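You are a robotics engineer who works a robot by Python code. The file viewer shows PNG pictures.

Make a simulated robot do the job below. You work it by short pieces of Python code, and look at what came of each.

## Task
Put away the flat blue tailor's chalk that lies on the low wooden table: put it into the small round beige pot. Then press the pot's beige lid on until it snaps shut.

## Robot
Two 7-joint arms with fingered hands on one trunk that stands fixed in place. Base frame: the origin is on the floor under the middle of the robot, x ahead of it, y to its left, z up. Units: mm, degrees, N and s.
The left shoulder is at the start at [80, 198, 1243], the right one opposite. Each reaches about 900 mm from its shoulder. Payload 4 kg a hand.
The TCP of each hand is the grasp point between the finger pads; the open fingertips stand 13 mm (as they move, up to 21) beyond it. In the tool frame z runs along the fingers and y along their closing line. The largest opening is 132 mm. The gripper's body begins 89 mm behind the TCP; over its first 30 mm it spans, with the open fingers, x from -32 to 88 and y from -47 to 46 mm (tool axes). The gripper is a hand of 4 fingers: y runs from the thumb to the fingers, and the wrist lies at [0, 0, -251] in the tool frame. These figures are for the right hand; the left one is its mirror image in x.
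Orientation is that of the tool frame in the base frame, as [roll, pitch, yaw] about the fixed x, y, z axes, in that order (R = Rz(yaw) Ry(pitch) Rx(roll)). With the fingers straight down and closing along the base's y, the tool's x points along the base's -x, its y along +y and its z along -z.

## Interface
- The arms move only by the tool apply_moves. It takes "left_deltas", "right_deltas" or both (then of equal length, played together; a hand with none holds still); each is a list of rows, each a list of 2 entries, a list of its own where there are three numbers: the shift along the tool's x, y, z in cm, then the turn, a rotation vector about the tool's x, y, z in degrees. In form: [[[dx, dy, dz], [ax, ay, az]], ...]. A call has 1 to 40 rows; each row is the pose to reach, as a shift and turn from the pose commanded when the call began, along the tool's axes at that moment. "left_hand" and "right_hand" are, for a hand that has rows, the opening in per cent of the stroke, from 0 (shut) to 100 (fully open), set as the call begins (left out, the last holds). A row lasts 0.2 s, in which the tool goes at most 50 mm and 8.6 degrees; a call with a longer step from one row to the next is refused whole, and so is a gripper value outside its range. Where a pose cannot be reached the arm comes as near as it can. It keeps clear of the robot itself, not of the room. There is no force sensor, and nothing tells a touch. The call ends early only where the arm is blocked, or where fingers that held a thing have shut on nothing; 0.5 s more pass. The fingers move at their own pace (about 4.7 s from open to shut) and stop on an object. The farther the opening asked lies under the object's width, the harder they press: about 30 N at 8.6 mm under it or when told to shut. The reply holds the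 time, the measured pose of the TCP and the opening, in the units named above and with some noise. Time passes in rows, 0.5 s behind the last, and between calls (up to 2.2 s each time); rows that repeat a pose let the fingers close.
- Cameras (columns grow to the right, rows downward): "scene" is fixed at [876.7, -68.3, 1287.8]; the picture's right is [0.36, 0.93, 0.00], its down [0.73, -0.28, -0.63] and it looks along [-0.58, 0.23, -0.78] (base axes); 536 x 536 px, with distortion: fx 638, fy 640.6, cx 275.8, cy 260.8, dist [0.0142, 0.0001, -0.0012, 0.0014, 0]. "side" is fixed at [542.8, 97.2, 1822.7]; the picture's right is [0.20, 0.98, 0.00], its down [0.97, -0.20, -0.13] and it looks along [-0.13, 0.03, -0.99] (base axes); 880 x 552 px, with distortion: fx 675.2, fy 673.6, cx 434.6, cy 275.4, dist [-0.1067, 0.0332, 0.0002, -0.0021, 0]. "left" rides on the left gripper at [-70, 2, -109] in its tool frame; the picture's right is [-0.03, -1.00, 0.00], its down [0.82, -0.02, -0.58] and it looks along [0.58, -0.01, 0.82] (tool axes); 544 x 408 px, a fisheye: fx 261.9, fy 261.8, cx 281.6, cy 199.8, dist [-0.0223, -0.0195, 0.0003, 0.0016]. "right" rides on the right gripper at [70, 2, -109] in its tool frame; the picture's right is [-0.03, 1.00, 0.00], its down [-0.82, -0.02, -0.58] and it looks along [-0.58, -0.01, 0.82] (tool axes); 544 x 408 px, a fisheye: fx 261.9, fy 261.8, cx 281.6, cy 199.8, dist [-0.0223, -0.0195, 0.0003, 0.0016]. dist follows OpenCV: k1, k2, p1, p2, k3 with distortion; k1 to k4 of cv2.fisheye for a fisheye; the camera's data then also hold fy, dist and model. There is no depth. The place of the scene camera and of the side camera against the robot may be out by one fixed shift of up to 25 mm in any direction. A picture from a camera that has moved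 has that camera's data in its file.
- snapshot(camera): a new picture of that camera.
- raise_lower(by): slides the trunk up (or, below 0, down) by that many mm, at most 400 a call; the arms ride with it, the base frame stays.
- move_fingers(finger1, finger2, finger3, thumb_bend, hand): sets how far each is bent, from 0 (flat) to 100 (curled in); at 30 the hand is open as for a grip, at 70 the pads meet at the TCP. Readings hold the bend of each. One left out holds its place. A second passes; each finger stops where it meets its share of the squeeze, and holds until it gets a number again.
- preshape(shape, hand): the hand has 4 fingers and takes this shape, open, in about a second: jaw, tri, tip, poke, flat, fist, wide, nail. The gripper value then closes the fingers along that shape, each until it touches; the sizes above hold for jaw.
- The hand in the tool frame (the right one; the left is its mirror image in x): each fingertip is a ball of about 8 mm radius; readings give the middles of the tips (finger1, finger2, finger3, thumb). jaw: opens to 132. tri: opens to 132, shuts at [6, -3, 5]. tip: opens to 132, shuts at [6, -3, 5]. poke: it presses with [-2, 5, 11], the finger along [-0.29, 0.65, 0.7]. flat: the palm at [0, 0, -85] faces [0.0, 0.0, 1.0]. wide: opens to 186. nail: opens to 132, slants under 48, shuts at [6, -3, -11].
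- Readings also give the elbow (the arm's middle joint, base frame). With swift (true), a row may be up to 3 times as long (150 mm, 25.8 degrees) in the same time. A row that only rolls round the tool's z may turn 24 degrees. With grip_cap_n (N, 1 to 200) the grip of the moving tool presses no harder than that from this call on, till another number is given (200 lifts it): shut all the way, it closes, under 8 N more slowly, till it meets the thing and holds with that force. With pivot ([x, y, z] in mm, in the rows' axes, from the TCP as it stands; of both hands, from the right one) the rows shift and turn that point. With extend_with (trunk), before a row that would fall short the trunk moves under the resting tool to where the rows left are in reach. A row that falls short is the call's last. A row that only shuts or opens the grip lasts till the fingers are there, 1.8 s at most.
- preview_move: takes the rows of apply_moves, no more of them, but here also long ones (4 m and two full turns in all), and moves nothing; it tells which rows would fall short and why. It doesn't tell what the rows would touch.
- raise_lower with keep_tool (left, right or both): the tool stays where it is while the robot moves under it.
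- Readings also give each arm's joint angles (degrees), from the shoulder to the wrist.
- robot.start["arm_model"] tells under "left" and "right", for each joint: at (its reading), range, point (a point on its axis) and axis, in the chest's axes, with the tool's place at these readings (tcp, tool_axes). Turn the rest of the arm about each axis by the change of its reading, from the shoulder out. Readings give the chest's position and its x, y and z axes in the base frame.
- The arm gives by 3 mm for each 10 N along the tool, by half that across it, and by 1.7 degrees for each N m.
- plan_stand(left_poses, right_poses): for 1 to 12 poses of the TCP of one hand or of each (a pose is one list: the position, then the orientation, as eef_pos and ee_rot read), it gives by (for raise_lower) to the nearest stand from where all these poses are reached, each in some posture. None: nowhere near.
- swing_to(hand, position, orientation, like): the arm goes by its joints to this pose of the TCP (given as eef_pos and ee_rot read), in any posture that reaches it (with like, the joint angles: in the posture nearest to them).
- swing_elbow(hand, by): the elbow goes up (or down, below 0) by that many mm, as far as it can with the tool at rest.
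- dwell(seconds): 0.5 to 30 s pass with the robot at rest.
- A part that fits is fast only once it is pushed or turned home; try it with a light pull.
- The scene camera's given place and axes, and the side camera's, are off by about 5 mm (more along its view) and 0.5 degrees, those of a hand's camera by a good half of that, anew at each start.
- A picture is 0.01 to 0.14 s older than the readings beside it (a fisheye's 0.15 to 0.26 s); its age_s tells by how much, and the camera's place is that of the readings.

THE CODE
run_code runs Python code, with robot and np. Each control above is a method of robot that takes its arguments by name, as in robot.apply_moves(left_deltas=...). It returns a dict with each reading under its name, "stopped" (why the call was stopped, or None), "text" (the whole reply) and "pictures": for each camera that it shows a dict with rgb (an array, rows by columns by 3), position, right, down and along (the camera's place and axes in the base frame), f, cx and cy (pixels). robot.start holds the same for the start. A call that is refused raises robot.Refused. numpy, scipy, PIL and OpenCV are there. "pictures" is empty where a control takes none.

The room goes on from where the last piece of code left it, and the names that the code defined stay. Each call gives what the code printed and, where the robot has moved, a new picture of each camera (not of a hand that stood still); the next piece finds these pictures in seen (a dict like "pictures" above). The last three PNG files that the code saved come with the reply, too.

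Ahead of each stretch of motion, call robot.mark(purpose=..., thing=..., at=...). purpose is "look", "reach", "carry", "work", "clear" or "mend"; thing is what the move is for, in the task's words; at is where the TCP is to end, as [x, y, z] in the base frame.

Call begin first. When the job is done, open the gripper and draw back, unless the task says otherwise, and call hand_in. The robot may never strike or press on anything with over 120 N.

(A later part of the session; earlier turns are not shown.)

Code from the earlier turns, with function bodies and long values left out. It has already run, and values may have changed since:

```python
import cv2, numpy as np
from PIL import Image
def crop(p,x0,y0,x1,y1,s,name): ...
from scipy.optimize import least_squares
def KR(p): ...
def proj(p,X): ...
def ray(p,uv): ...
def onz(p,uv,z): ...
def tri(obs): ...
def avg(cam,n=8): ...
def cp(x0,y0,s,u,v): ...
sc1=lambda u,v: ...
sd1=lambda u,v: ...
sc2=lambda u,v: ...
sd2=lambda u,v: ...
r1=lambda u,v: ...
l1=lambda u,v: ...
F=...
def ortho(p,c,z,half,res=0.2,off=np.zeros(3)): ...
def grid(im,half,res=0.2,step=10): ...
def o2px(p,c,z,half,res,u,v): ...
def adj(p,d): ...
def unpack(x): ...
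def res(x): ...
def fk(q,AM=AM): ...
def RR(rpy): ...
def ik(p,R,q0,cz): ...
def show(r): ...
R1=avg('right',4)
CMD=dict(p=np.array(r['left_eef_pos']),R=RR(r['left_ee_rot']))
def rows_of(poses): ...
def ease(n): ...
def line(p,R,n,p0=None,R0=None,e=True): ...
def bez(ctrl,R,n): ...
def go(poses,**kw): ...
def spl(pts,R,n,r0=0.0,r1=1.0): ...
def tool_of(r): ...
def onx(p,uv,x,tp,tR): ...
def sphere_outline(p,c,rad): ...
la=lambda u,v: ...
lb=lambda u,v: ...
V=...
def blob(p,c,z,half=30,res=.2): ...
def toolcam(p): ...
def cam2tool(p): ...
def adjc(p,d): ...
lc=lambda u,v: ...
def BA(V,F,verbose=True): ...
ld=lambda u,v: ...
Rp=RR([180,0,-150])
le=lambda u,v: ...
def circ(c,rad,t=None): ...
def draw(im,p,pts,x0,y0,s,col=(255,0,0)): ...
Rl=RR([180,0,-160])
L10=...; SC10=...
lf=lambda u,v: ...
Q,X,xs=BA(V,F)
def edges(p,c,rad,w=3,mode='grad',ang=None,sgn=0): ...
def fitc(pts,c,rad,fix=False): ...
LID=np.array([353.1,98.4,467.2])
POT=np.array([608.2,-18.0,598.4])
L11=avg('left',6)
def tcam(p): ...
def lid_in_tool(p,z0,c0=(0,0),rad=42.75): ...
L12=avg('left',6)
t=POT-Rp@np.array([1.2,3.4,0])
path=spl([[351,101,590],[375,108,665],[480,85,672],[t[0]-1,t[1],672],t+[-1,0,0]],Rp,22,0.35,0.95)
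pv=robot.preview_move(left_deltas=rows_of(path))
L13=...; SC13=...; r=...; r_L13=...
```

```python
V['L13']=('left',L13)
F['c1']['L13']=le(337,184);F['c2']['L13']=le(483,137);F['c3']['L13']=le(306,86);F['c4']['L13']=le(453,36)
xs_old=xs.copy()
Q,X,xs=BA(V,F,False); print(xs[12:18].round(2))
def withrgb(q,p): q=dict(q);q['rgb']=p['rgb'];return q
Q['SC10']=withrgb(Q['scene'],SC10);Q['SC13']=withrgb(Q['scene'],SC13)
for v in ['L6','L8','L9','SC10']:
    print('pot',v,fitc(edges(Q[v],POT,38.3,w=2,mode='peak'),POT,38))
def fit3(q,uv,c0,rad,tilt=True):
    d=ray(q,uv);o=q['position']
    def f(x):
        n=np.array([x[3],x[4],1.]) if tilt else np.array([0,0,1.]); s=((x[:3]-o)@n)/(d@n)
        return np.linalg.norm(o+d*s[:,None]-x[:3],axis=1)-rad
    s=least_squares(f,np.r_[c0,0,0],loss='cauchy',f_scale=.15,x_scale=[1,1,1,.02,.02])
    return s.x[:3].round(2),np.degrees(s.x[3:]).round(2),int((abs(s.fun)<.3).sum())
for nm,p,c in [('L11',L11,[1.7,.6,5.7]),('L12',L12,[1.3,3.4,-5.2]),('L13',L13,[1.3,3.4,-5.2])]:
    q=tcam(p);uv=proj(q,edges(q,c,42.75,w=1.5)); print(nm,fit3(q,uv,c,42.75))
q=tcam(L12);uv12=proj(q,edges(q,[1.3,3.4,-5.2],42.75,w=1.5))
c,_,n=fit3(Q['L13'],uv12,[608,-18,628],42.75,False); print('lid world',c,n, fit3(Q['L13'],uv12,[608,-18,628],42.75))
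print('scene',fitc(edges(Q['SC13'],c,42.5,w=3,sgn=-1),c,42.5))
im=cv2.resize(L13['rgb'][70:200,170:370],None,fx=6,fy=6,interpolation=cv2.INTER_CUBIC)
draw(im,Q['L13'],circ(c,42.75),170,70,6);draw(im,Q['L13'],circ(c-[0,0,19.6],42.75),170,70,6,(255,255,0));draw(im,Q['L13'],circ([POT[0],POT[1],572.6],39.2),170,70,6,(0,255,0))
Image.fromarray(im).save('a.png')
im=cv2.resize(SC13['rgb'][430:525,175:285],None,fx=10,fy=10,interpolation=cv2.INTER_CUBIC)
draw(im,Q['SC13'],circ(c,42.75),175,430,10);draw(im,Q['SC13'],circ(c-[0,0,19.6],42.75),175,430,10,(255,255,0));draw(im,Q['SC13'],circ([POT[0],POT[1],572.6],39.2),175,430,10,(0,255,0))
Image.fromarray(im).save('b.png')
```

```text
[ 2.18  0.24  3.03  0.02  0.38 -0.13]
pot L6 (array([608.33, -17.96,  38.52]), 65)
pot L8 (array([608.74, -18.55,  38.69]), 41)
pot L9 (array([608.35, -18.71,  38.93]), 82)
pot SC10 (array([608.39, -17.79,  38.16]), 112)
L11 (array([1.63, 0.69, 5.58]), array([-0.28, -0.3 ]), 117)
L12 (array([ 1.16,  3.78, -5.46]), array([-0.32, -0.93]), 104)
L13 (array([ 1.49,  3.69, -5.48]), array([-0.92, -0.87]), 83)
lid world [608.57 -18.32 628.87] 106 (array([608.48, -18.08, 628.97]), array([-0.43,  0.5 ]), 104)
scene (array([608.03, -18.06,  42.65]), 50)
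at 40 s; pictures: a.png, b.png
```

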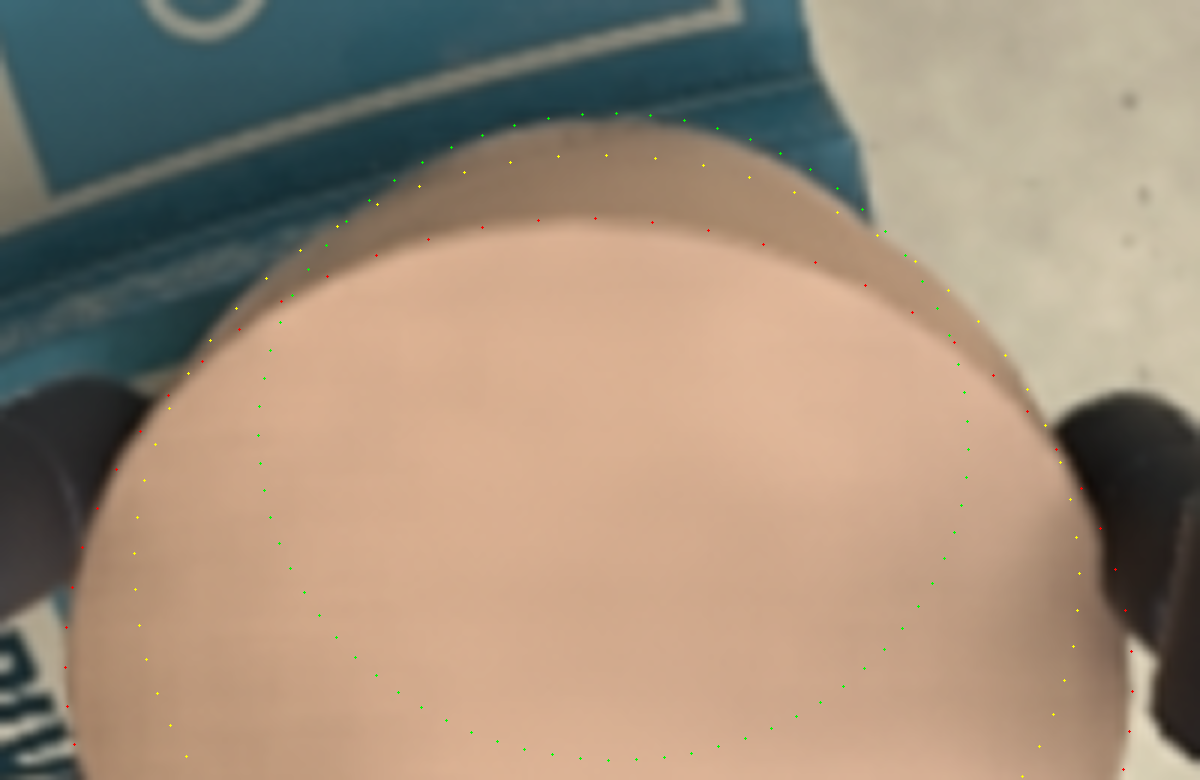

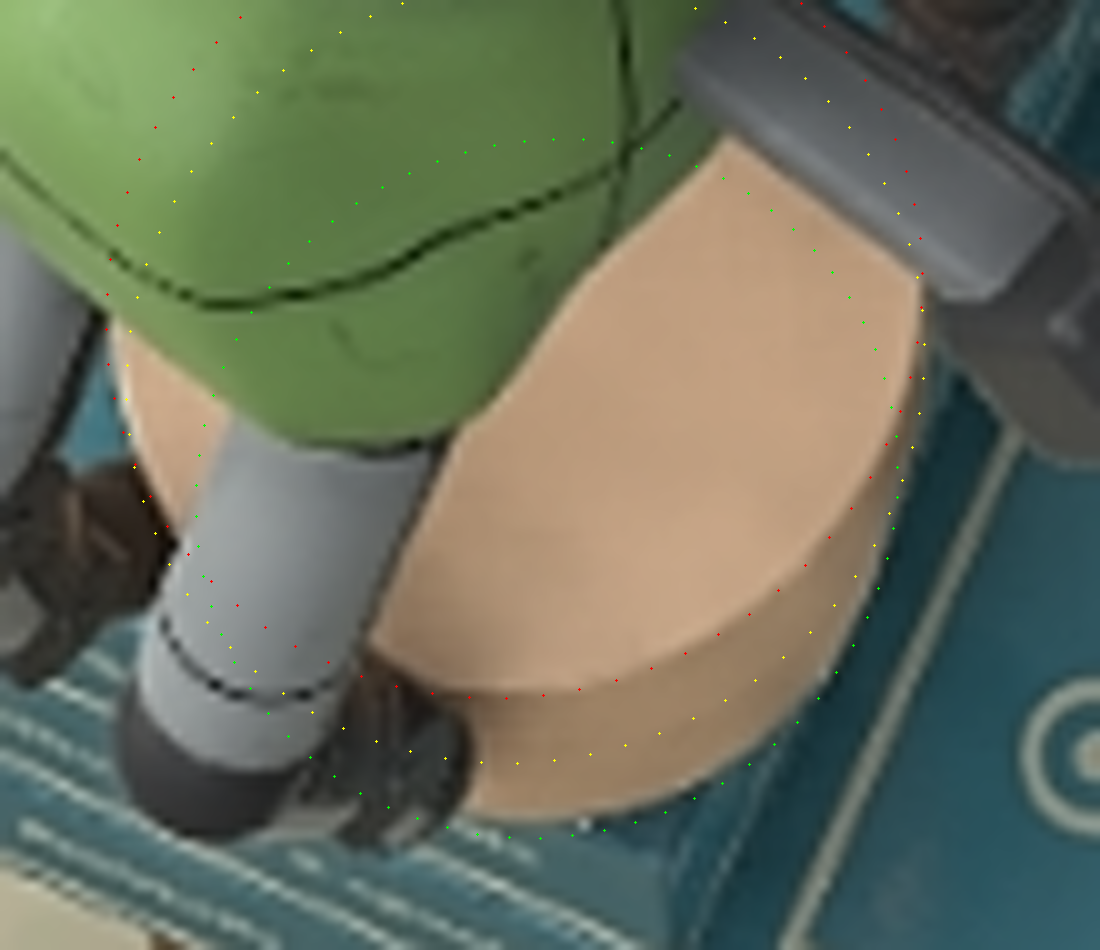

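```python
Z13=CMD['p'][2]
robot.mark(purpose='carry',thing="beige lid",at=[611.5,-21,600])
r=go(line(CMD['p']+[0,0,-23],Rp,7))
L14=avg('left',8); r_L14=r; print(cam2tool(L14)[0],lid_in_tool(L14,-5,(1,3.4))); SC14=avg('scene',6)
crop(L14,120,20,440,310,3,'a.png'); crop(SC14,150,396,310,536,6,'b.png')
```

```text
{'stopped': None, 'clock': 41.8, 'left_eef_pos': [611.5, -20.5, 608.7], 'left_ee_rot': [179.0, 0.3, -149.7], 'left_opening': 65.2, 'left_shape': 'jaw', 'left_bend': [48.0, 47.0, 51.0, 51.0], 'left_fingertips': [[-18.2, 45.9, 3.9], [18.0, 46.3, 5.3], [18.4, -39.2, 4.9], [-19.3, -38.4, 5.0]], 'left_joint angles': [-22.5, 39.5, 22.0, 34.0, 139.2, 118.5, -77.4], 'chest position': [-0.9, 0.0, 1045.5]}
cmd [609.9 -20.3 602. ] meas-cmd [ 1.6 -0.2  6.7]
[613.40025716 -19.96570402 607.2271039 ] (array([ 1.61,  3.69, -5.66]), 75)
at 42 s; pictures: scene, left, side, a.png, b.png
```

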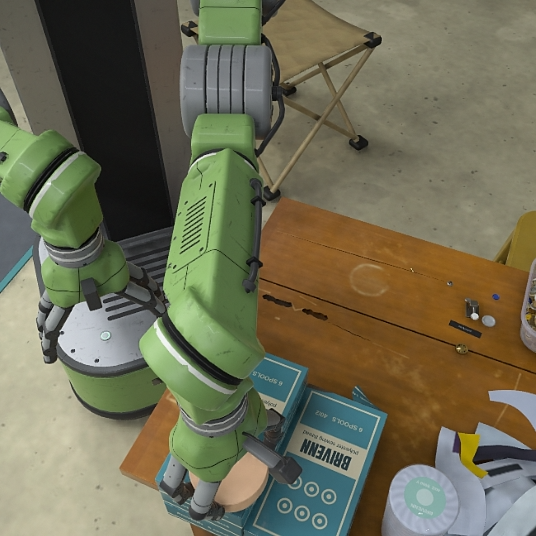

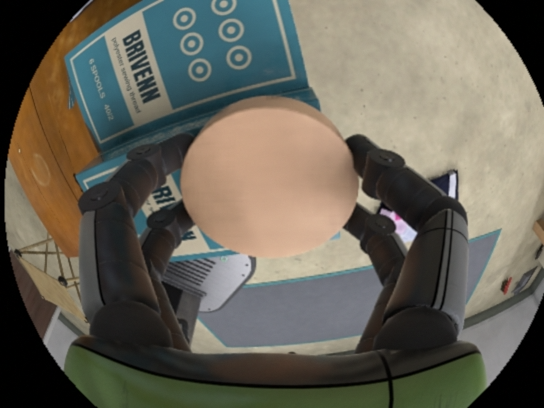

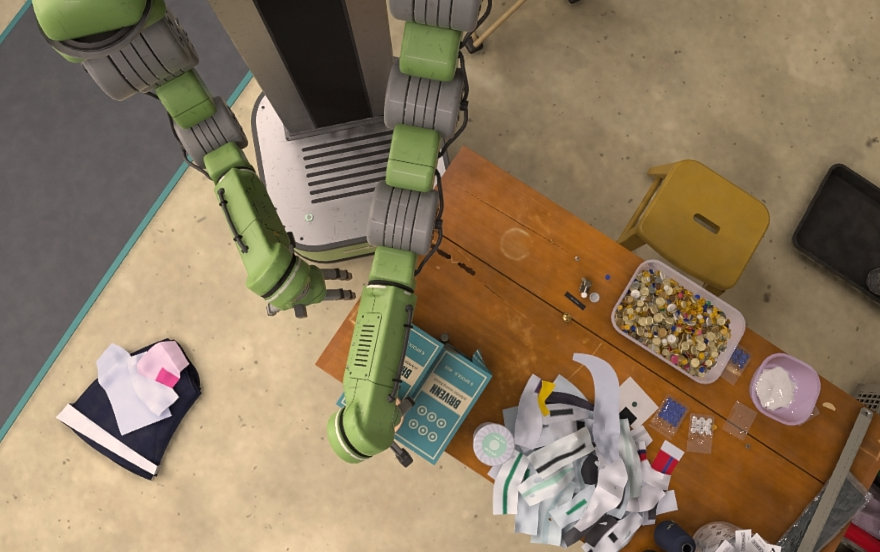

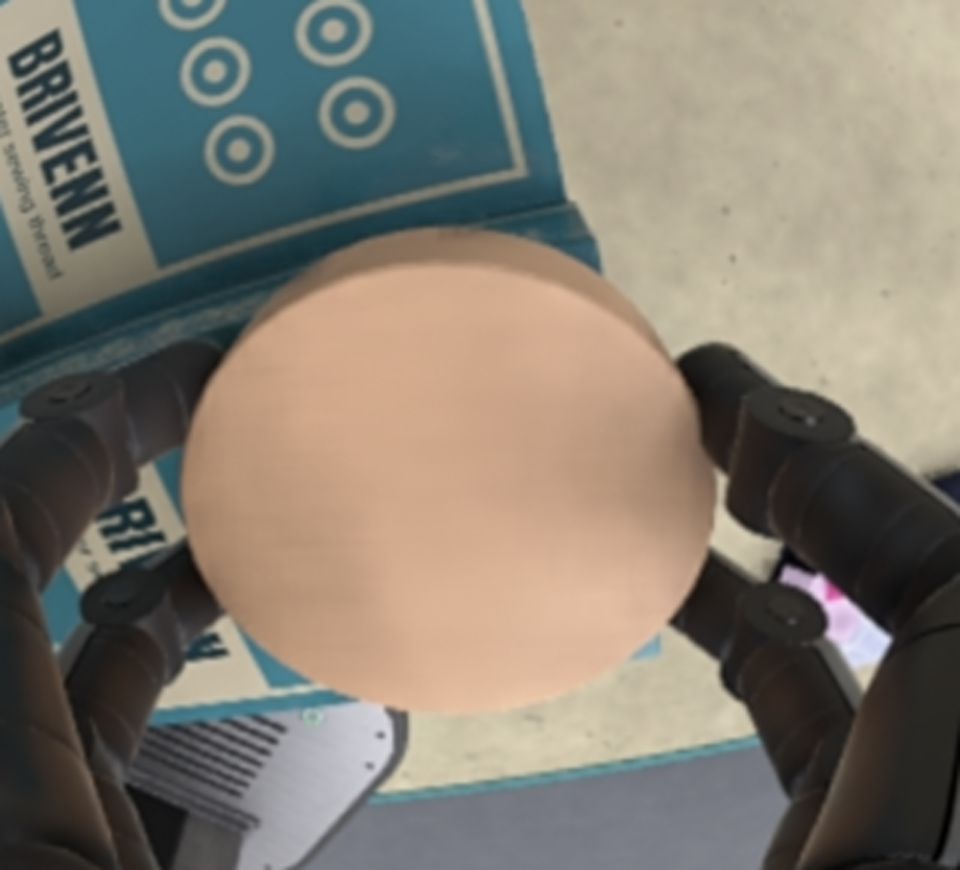

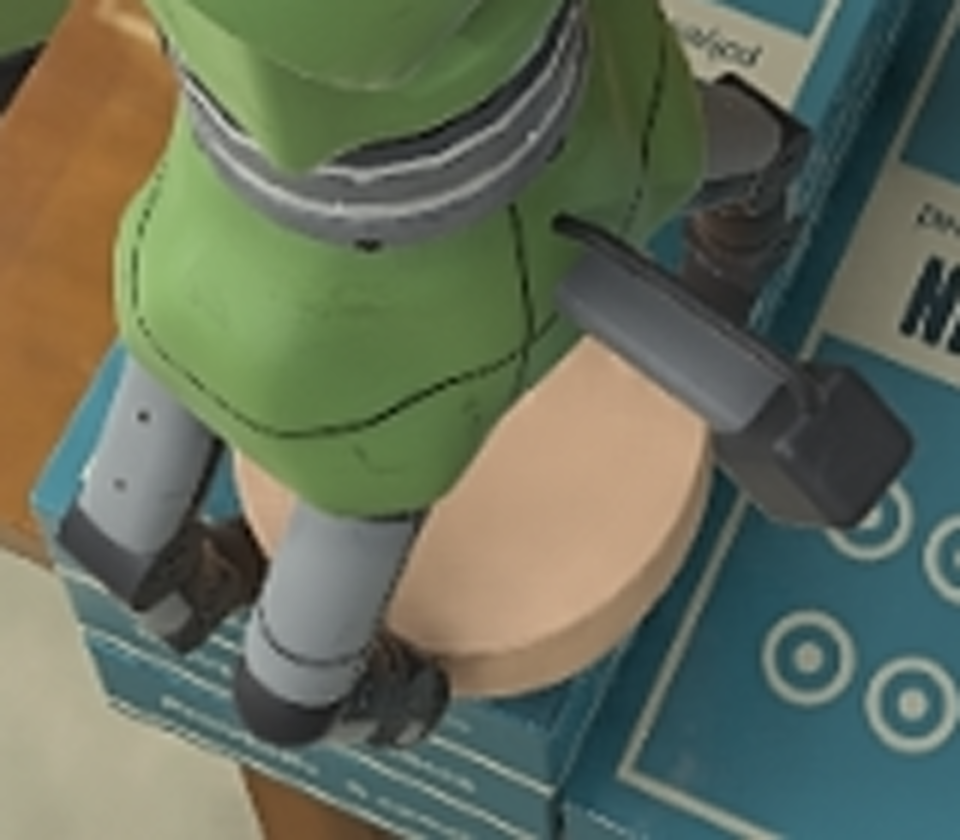

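```python
V['L14']=('left',L14)
F['c1']['L14']=lf(239,150);F['c2']['L14']=lf(356,112);F['c3']['L14']=lf(214,72);F['c4']['L14']=lf(333,32)
Q,X,xs=BA(V,F,False)
Q['SC14']=withrgb(Q['scene'],SC14);Q['SC10']=withrgb(Q['scene'],SC10);Q['SC13']=withrgb(Q['scene'],SC13)
q=tcam(L14);uv14=proj(q,edges(q,[1.5,3.7,-5.6],42.75,w=1.5)); print('tool',fit3(q,uv14,[1.5,3.7,-5.6],42.75))
c,_,n=fit3(Q['L14'],uv14,[608,-18,613],42.75,False); print('lid world',c,n, fit3(Q['L14'],uv14,[608,-18,613],42.75))
print('scene',fitc(edges(Q['SC14'],c,42.5,w=3,sgn=-1),c,42.5))
im=cv2.resize(L14['rgb'][70:200,170:370],None,fx=6,fy=6,interpolation=cv2.INTER_CUBIC)
draw(im,Q['L14'],circ(c,42.75),170,70,6);draw(im,Q['L14'],circ(c-[0,0,19.6],42.75),170,70,6,(255,255,0));draw(im,Q['L14'],circ([608.4,-18.2,572.6],39.2),170,70,6,(0,255,0))
Image.fromarray(im).save('a.png')
ims=[]
for v in ['SC14','SC10']:
    im=cv2.resize(Q[v]['rgb'][425:525,180:280],None,fx=9,fy=9,interpolation=cv2.INTER_CUBIC)
    if v=='SC14': draw(im,Q[v],circ(c,42.75),180,425,9);draw(im,Q[v],circ(c-[0,0,19.6],42.75),180,425,9,(255,255,0))
    else: draw(im,Q[v],circ([608.4,-18.2,598.4],39.2),180,425,9)
    draw(im,Q[v],circ([608.4,-18.2,572.6],39.2),180,425,9,(0,255,0)); ims.append(im)
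Image.fromarray(np.hstack(ims)).save('b.png')
R14=avg('right',8)
Image.fromarray(np.vstack([cv2.resize(p['rgb'][300:350,300:410],None,fx=10,fy=10,interpolation=cv2.INTER_CUBIC) for p in (R1,R14)])).save('c.png')
```

```text
tool (array([ 1.51,  3.54, -6.19]), array([-0.87,  0.32]), 78)
lid world [609.46 -17.89 612.92] 48 (array([609.78, -18.2 , 613.59]), array([-0.29, -1.75]), 78)
scene (array([609.24, -17.84,  42.24]), 46)
at 42 s; pictures: a.png, b.png, c.png
```

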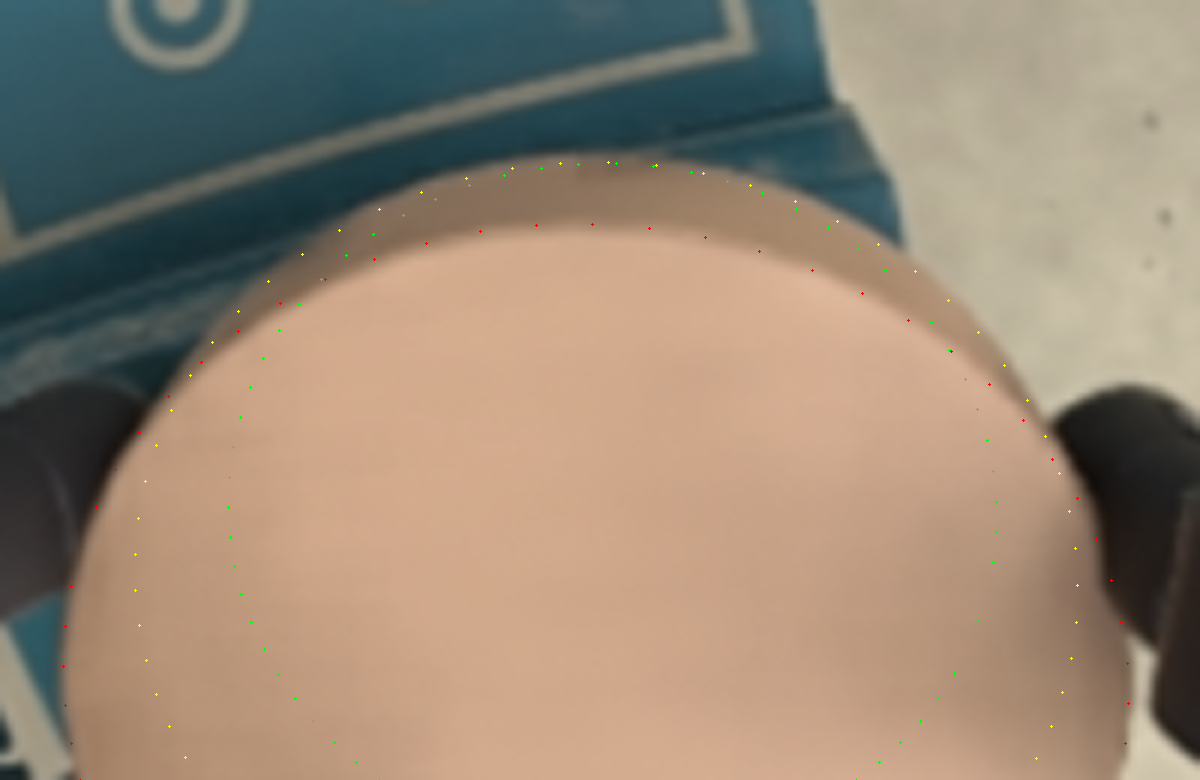

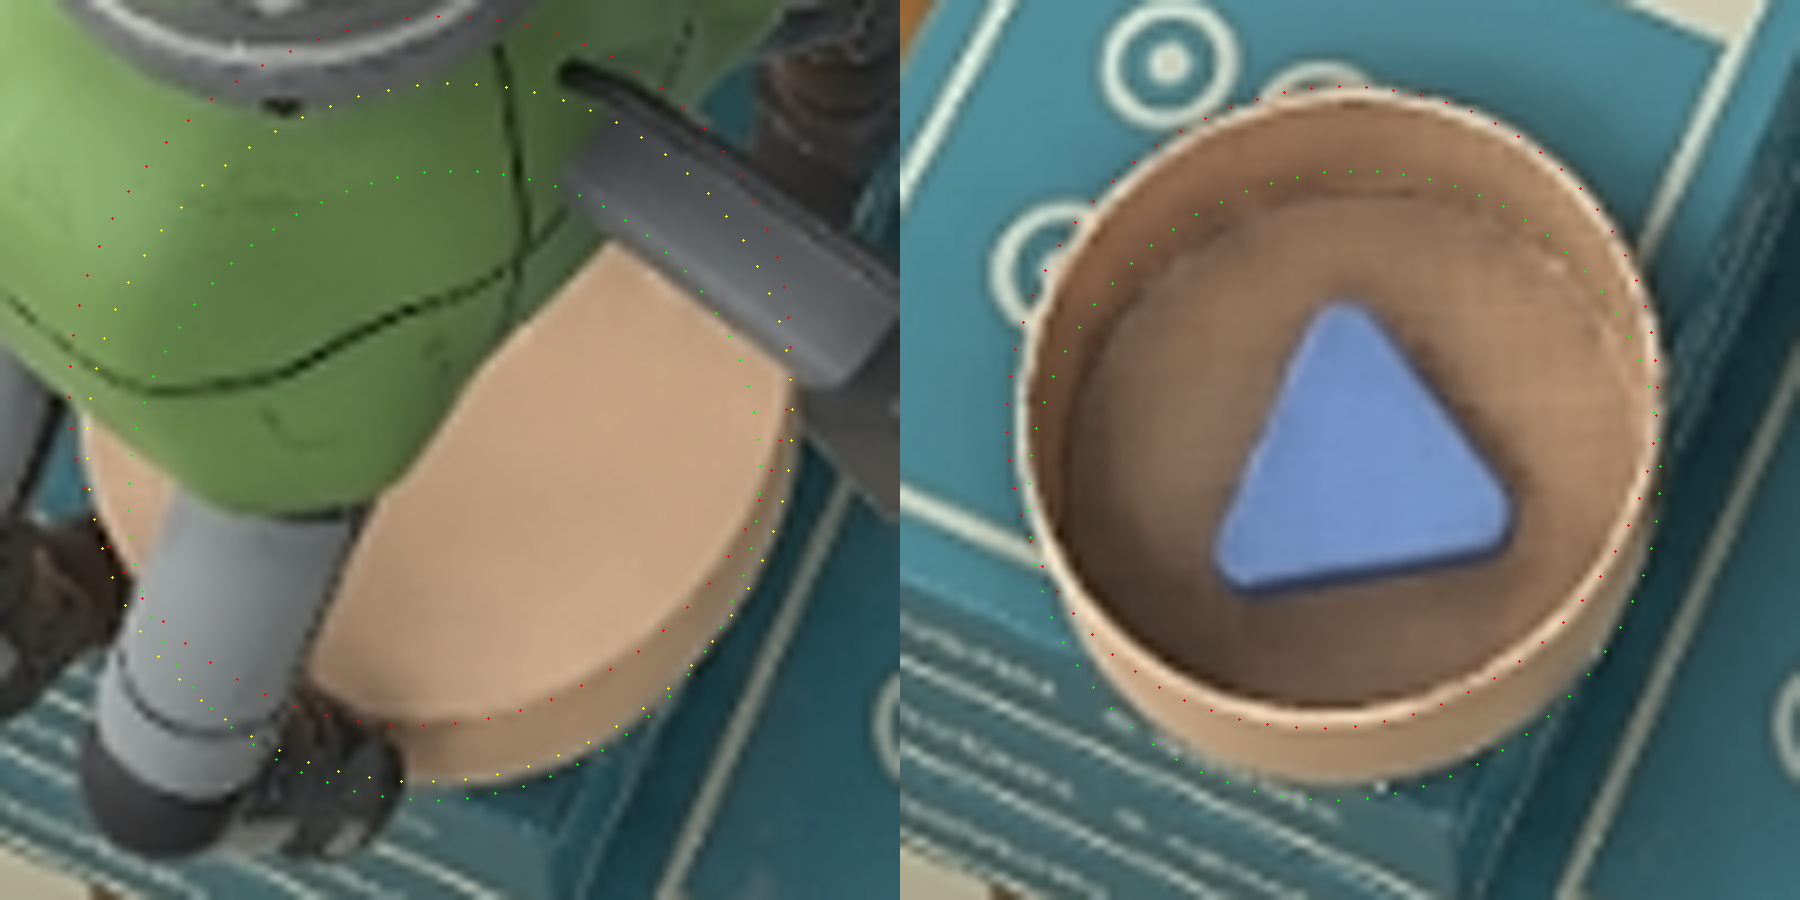

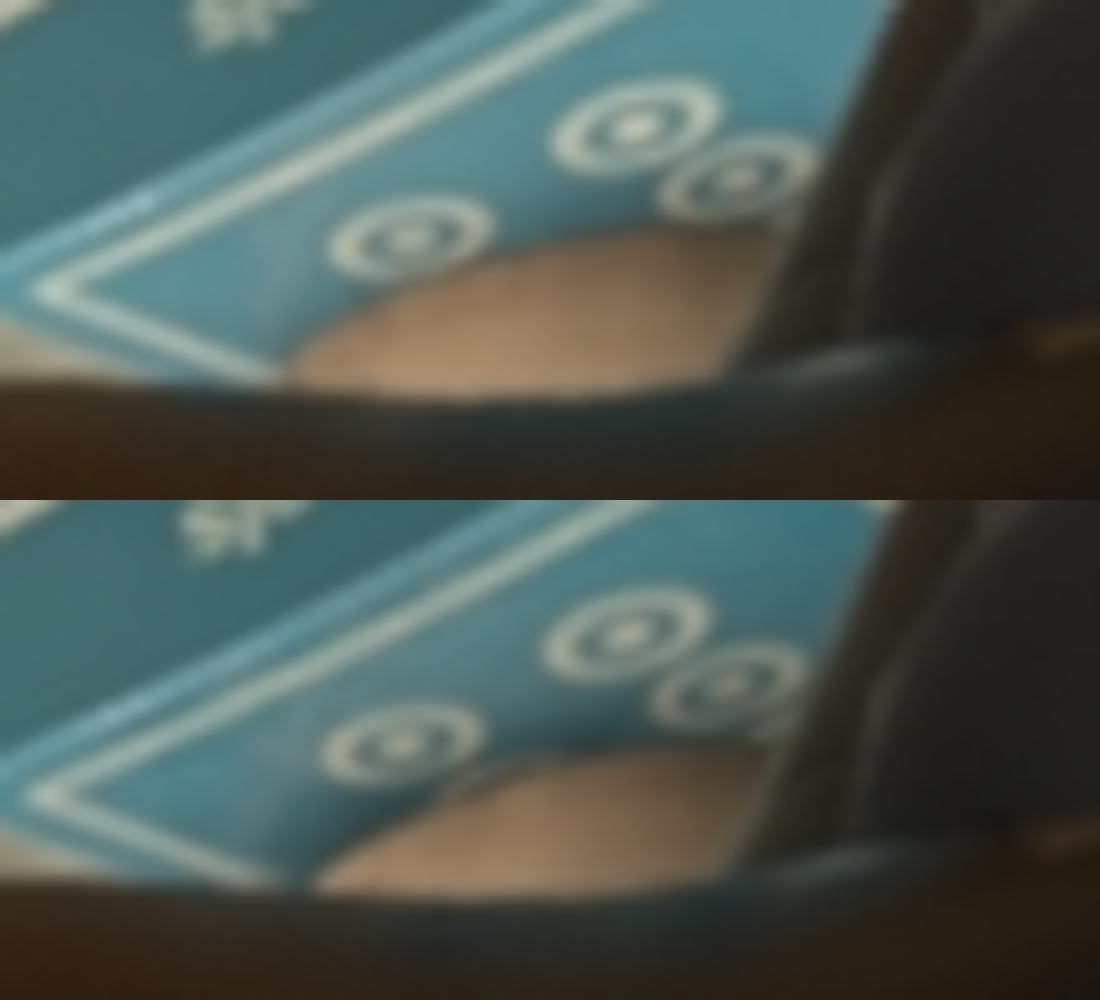

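```python
zb=572.6
Pts=onz(Q['scene'],[sc2(240,607),sc2(60,775)],zb)
# further rings from the pattern: step along a row and between rows
st=X['c3']-X['c1']; rw=X['c2']-X['c1']; st[2]=0; rw[2]=0
P3=np.array([Pts[0],Pts[1],Pts[0]+st,Pts[0]+rw]); print(P3.round(1))
rr=lambda u,v:cp(300,300,10,u,v)
def reg(p,uv):
    q0=adjc(p,xs[18:24])
    s=least_squares(lambda d:np.r_[((proj(adj(q0,d),P3)-uv)/.3).ravel(),d/[1.5,1.5,1.5,.3,.3,.3]],np.zeros(6)); print(s.x.round(2),s.fun[:8].round(1)); return adj(q0,s.x)
qa=reg(R1,np.array([rr(636,128),rr(47,291),rr(738,179),rr(411,239)]))
qb=reg(R14,np.array([rr(626,137),rr(39,296),rr(729,188),rr(403,245)]))
ims=[]
for q in (qa,qb):
    im=cv2.resize(q['rgb'][305:350,315:395],None,fx=14,fy=14,interpolation=cv2.INTER_CUBIC); im=(255*(im/255.)**.7).astype(np.uint8)
    draw(im,q,circ([608.2,-18.1,zb],37.5,np.linspace(0,6.28,150)),315,305,14,(0,255,0));draw(im,q,circ([608.2,-18.1,598.4],39.2,np.linspace(0,6.28,150)),315,305,14)
    ims.append(im)
Image.fromarray(np.vstack(ims)).save('a.png')
SD14=avg('side',6)
Image.fromarray(np.hstack([cv2.resize(p['rgb'][485:525,205:270],None,fx=10,fy=10,interpolation=cv2.INTER_CUBIC) for p in (SC10,SC13,SC14)])).save('b.png')
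ims=[]
for p in (L12,L13,L14):
    im=cv2.resize(p['rgb'][82:140,190:360],None,fx=7,fy=7,interpolation=cv2.INTER_CUBIC).astype(float)
    ims.append(np.clip((im-50)*2,0,255).astype(np.uint8))
Image.fromarray(np.vstack(ims)).save('c.png')
```

```text
[[549.  -21.8 572.6]
 [577.8 -84.  572.6]
 [564.3  -6.5 572.6]
 [570.2 -43.1 572.6]]
[-0.86 -0.36  0.83  0.08 -0.04 -0.15] [ 0.6  0.2 -1.2 -0.1 -0.2  0.2  0.8 -0.3]
[-1.19  0.71  1.08  0.08 -0.09  0.09] [ 1.  -0.1 -1.1  0.2 -0.4 -0.1  0.6  0.1]
at 42 s; pictures: a.png, b.png, c.png
```

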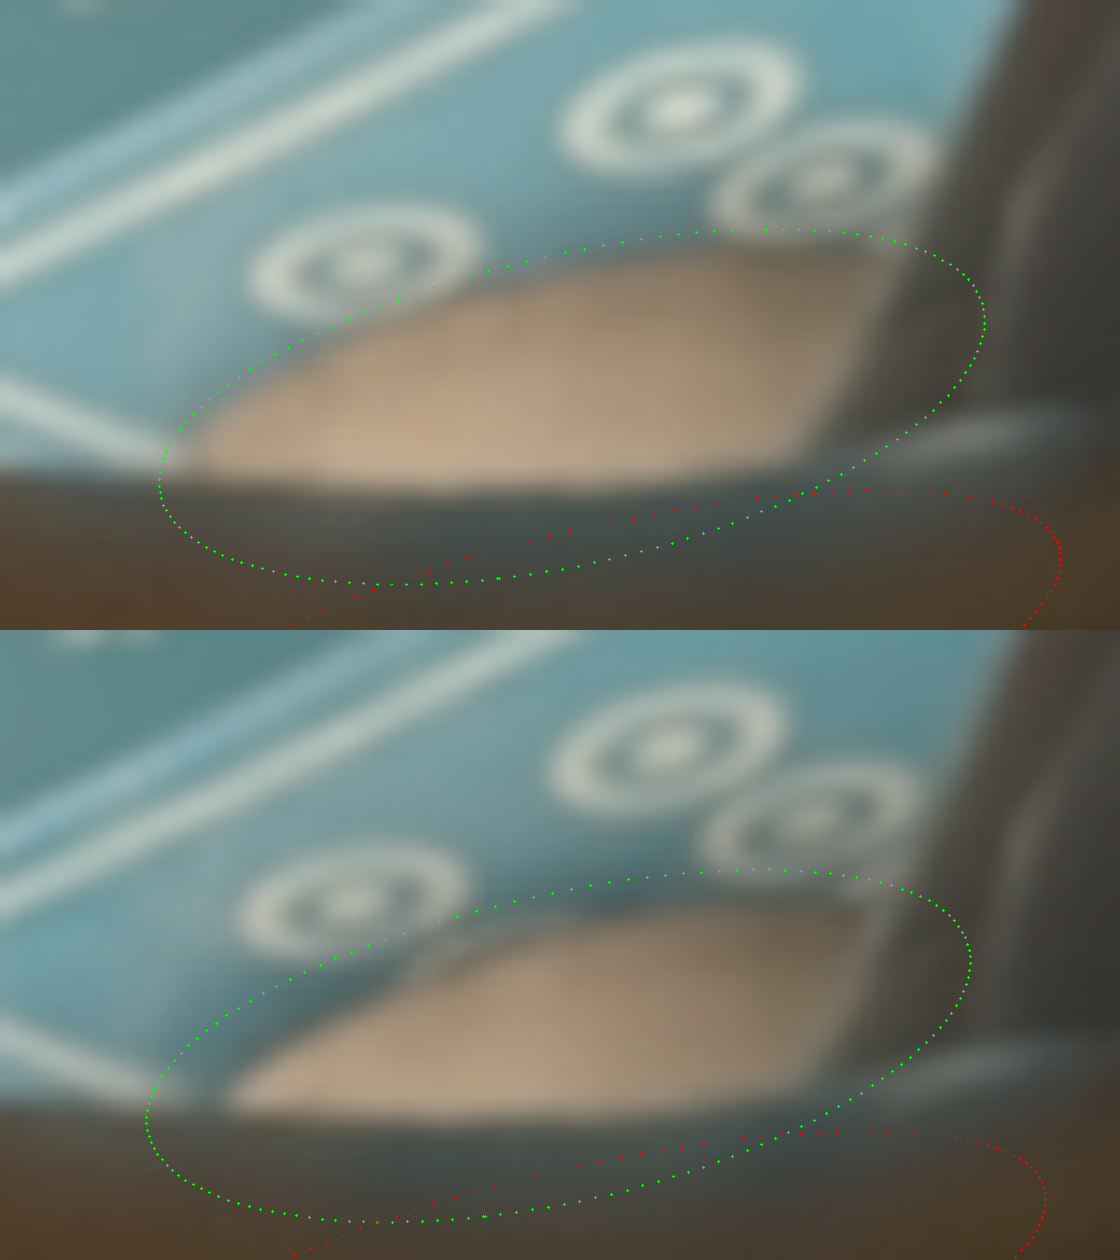

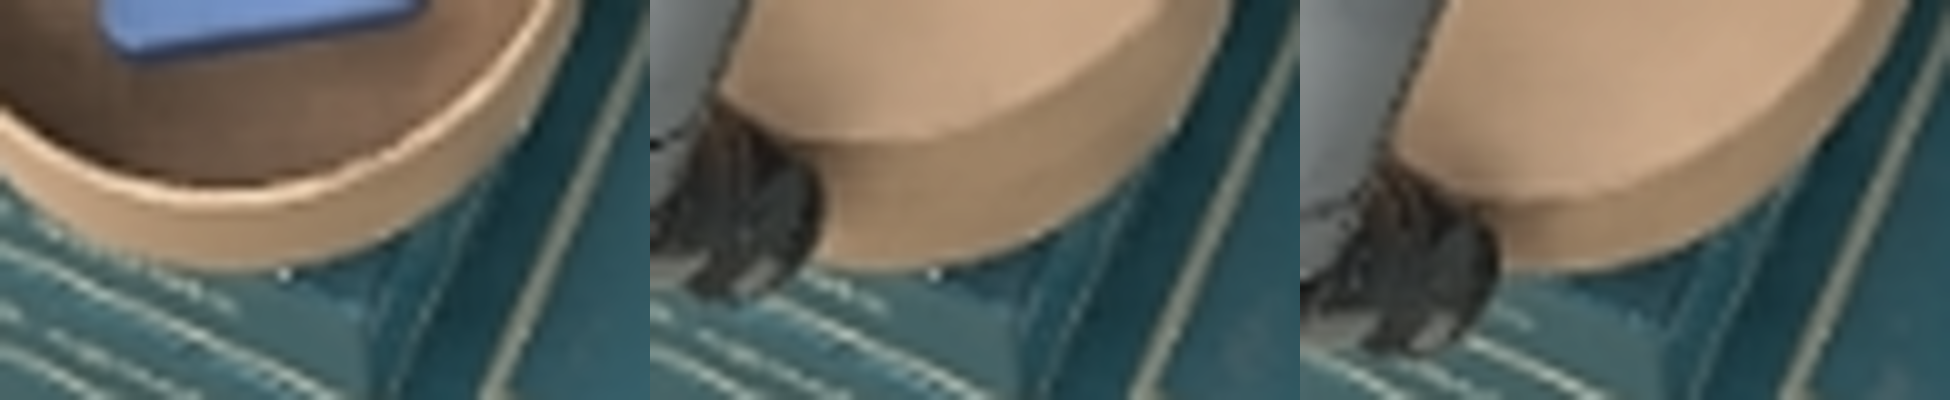

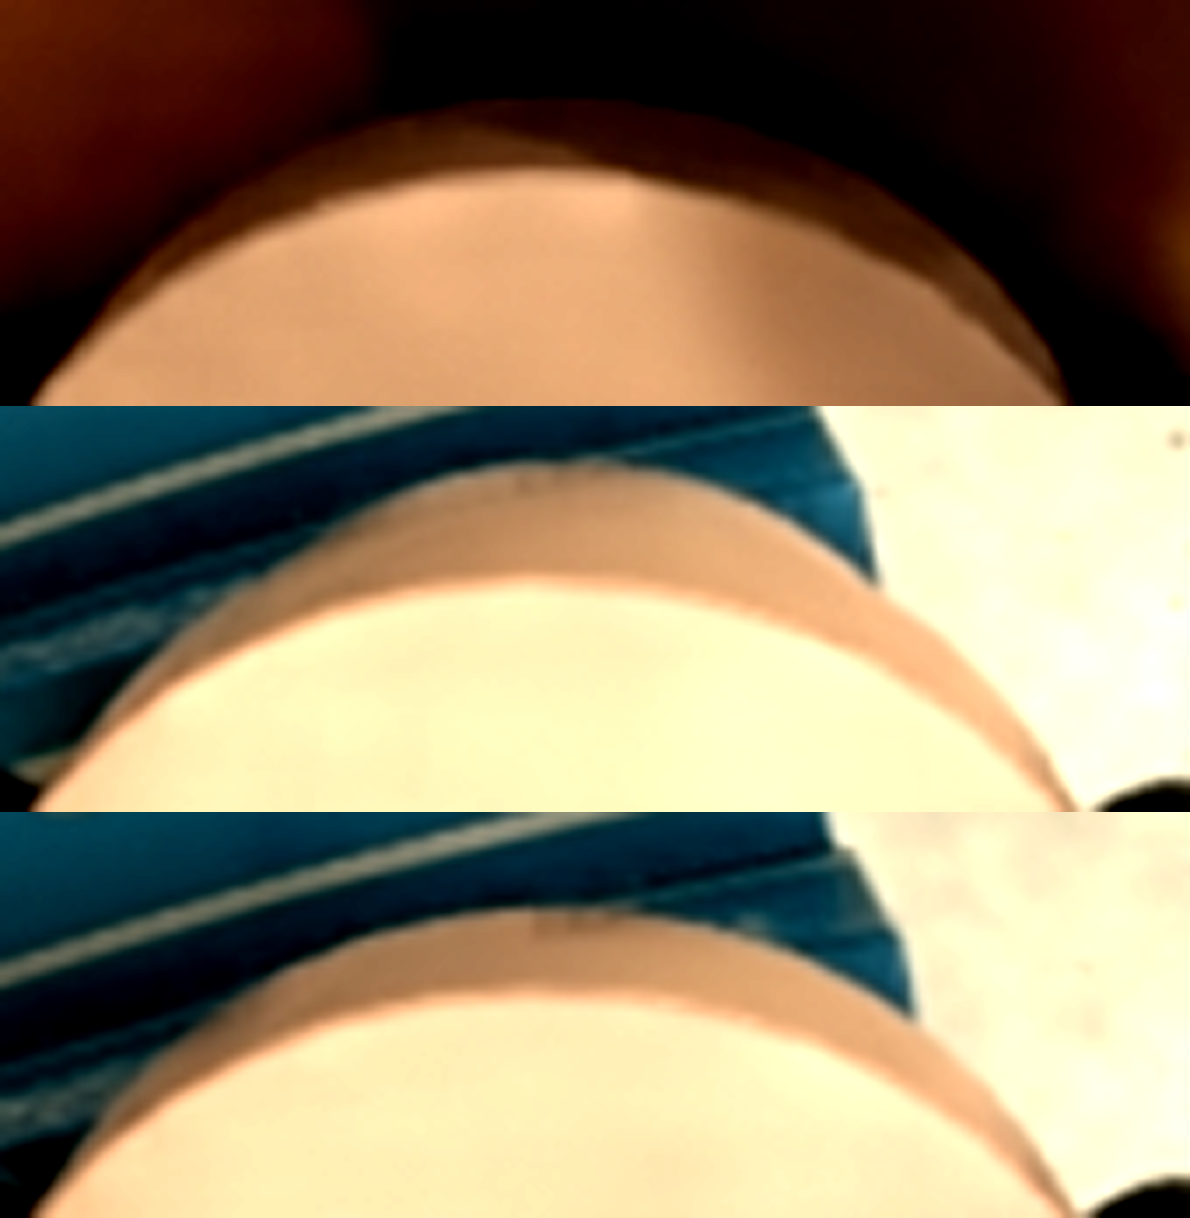

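```python
V['R1']=('right',R1)
rl=lambda u,v:cp(410,50,10,u,v)
F['c5']['R1']=rr(636,128);F['boxC']['R1']=rr(47,291);F['mark1']['R1']=rl(802,325);F['mark2']['R1']=rl(945,710)
Q,X,xs=BA(V,F,False)
for k,p in [('SC10',SC10),('SC13',SC13),('SC14',SC14)]: Q[k]=withrgb(Q['scene'],p)
ims=[]
for v,(x0,y0,w,s) in [('R1',(420,58,90,10)),('scene',(215,286,75,12))]:
    q=Q[v]; c=np.array([353.1,98.5,467.2]); f,n=fitc(edges(q,c,42.7,w=2.5,sgn=-1),c,42.7); print(v,f,n); c[:2]=f[:2]
    im=cv2.resize(q['rgb'][y0:y0+w,x0:x0+w],None,fx=s,fy=s,interpolation=cv2.INTER_CUBIC); im=(255*(im/255.)**.7).astype(np.uint8)
    draw(im,q,circ(c,42.7),x0,y0,s);draw(im,q,circ(c-[0,0,19.6],42.7),x0,y0,s,(255,255,0));draw(im,q,circ(c-[0,0,15],42.7),x0,y0,s,(0,0,255));ims.append(im)
Image.fromarray(np.hstack(ims)).save('a.png')
q=tcam(L13)
im=cv2.resize(L13['rgb'][100:270,130:430],None,fx=5,fy=5,interpolation=cv2.INTER_CUBIC); im=(255*(im/255.)**0.6).astype(np.uint8)
for t in r_L13['left_fingertips']:
    for u,v in sphere_outline(q,np.array(t),8): cv2.circle(im,(int((u-130+.5)*5),int((v-100+.5)*5)),1,(255,255,0),-1)
Image.fromarray(im).save('b.png')
q=Q['SC13'];tp,tR=cam2tool(L13)
im=cv2.resize(q['rgb'][440:530,160:280],None,fx=9,fy=9,interpolation=cv2.INTER_CUBIC); im=(255*(im/255.)**0.6).astype(np.uint8)
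for t in r_L13['left_fingertips']:
    for u,v in sphere_outline(q,tp+tR@np.array(t),8): cv2.circle(im,(int((u-160+.5)*9),int((v-440+.5)*9)),1,(255,255,0),-1)
Image.fromarray(im).save('c.png')
```

```text
R1 [353.6   99.43  42.8 ] 112
scene [353.36  99.06  42.2 ] 89
at 42 s; pictures: a.png, b.png, c.png
```

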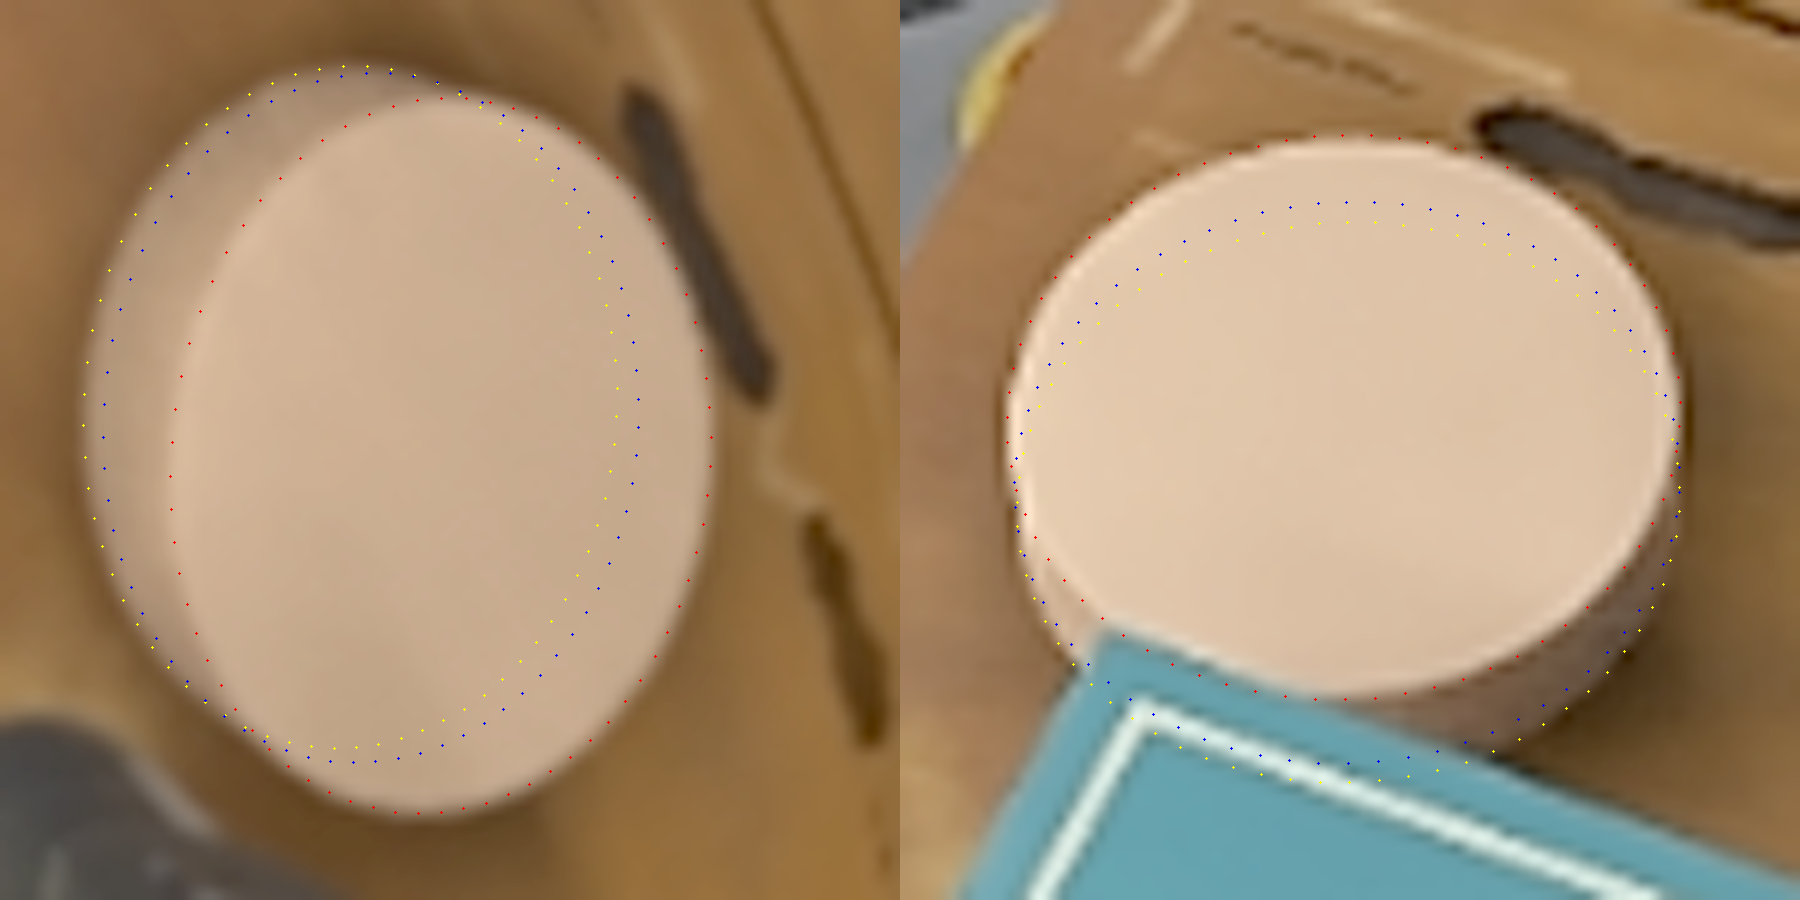

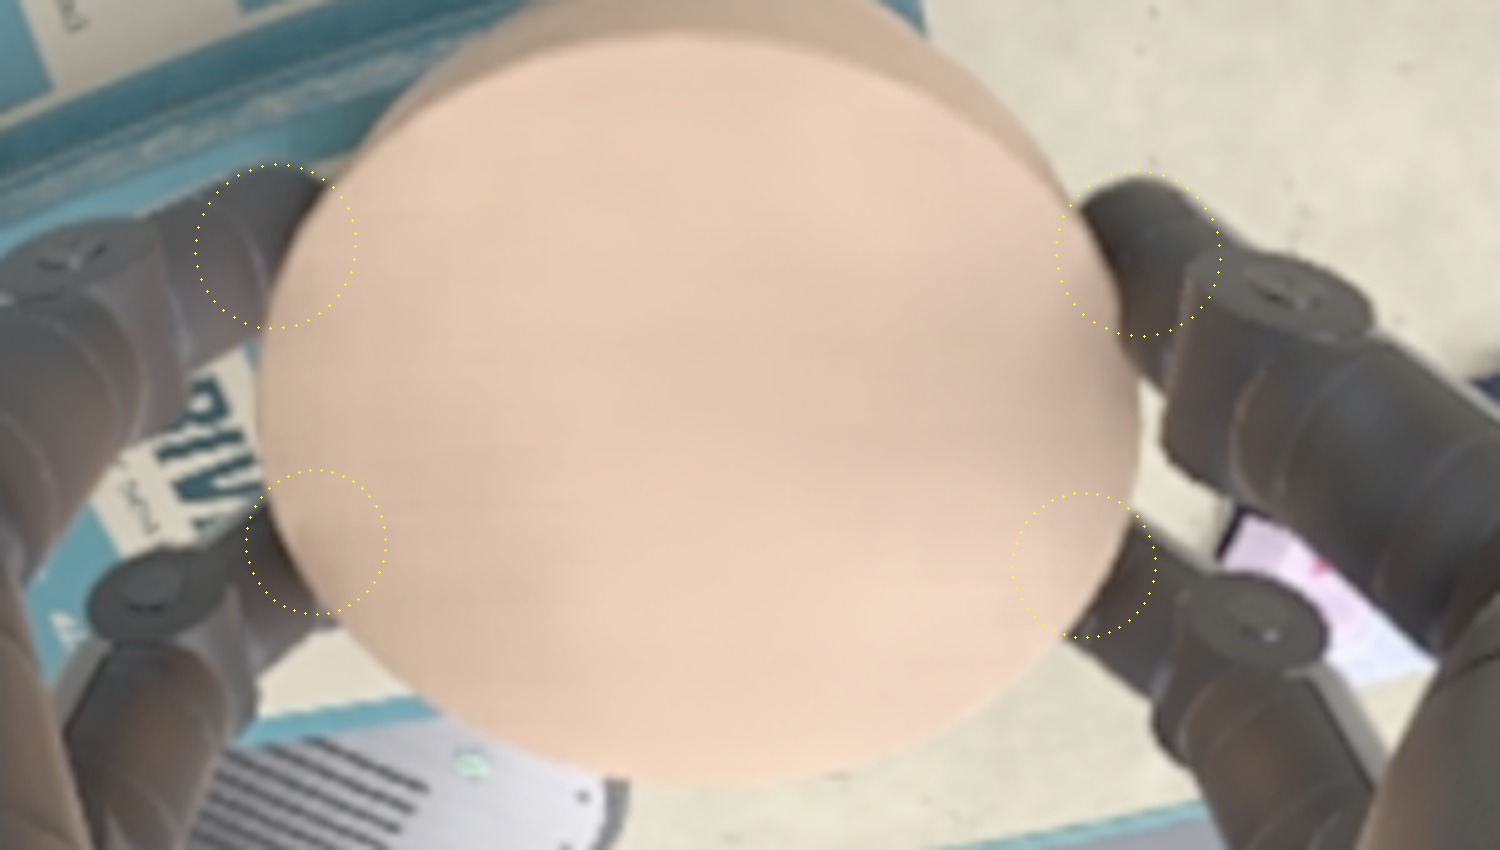

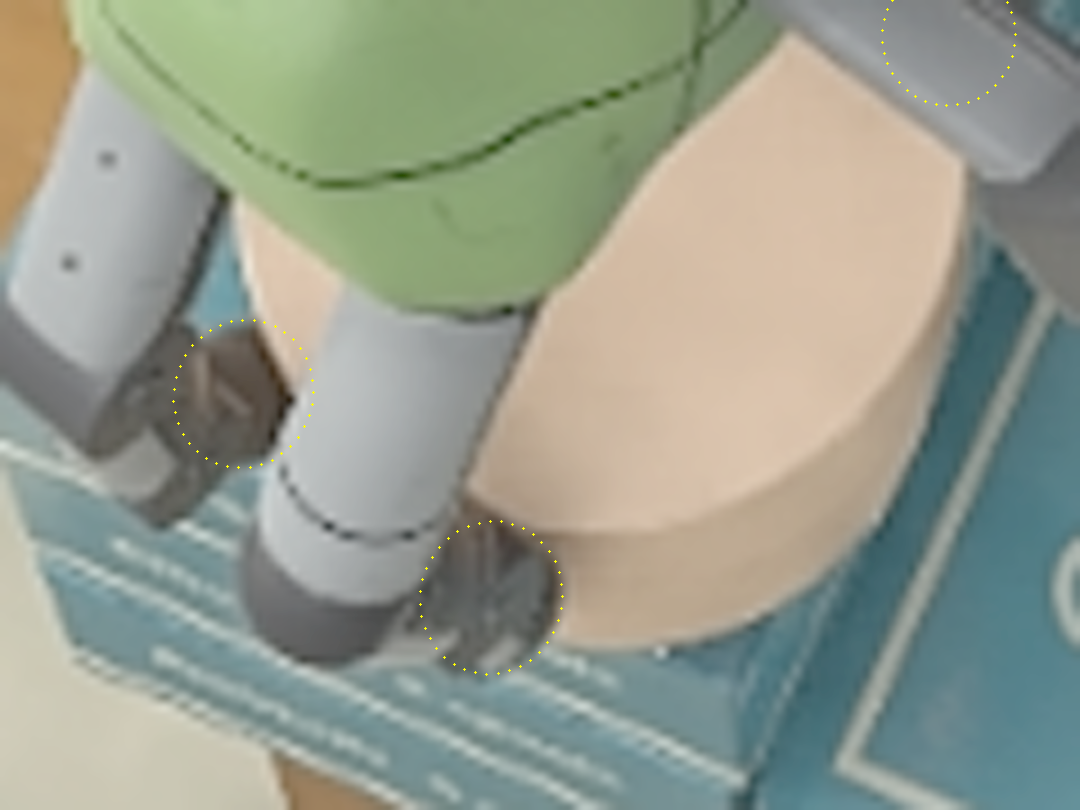

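```python
robot.mark(purpose='mend',thing="beige lid",at=[611.5,-21,608])
r=go(line(CMD['p']+[0,0,7],Rp,2))
r=go([(CMD['p'],Rp)]*2,grip_cap_n=5)
L15=avg('left',8); r_L15=r; print(cam2tool(L15)[0],lid_in_tool(L15,-5,(1,3.4))); SC15=avg('scene',6); R15=avg('right',8)
crop(L15,120,20,440,310,3,'a.png'); crop(SC15,150,396,310,536,6,'b.png')
Image.fromarray(np.vstack([cv2.resize(p['rgb'][305:345,300:410],None,fx=10,fy=10,interpolation=cv2.INTER_CUBIC) for p in (R1,R14,R15)])).save('c.png')
```

```text
{'stopped': None, 'clock': 42.5, 'left_eef_pos': [611.7, -21.7, 608.8], 'left_ee_rot': [179.2, -0.1, -150.0], 'left_opening': 65.2, 'left_shape': 'jaw', 'left_bend': [48.0, 47.0, 51.0, 51.0], 'left_fingertips': [[-18.1, 44.8, 4.1], [18.0, 46.3, 5.3], [18.4, -39.2, 4.9], [-19.3, -38.4, 5.0]], 'left_joint angles': [-22.5, 38.4, 23.2, 34.7, 138.9, 119.4, -78.1], 'chest position': [2.0, -1.3, 1045.7]}
cmd [609.9 -20.3 609. ] meas-cmd [ 1.8 -1.4 -0.2]
{'stopped': None, 'clock': 43.4, 'left_eef_pos': [611.8, -21.8, 609.2], 'left_ee_rot': [179.6, 0.0, -150.1], 'left_opening': 67.9, 'left_shape': 'jaw', 'left_bend': [47.0, 46.0, 51.0, 51.0], 'left_fingertips': [[-18.0, 46.0, 4.7], [18.3, 47.9, 5.2], [18.2, -39.5, 4.0], [-17.7, -38.5, 5.5]], 'left_joint angles': [-22.4, 38.1, 23.3, 35.0, 139.1, 119.3, -78.1], 'chest position': [1.9, -1.3, 1045.9]}
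cmd [609.9 -20.3 609. ] meas-cmd [ 1.9 -1.5  0.2]
[612.68870659 -20.10559502 609.65956484] (array([ 1.71,  3.64, -4.98]), 87)
at 43 s; pictures: scene, side, a.png, b.png, c.png
```

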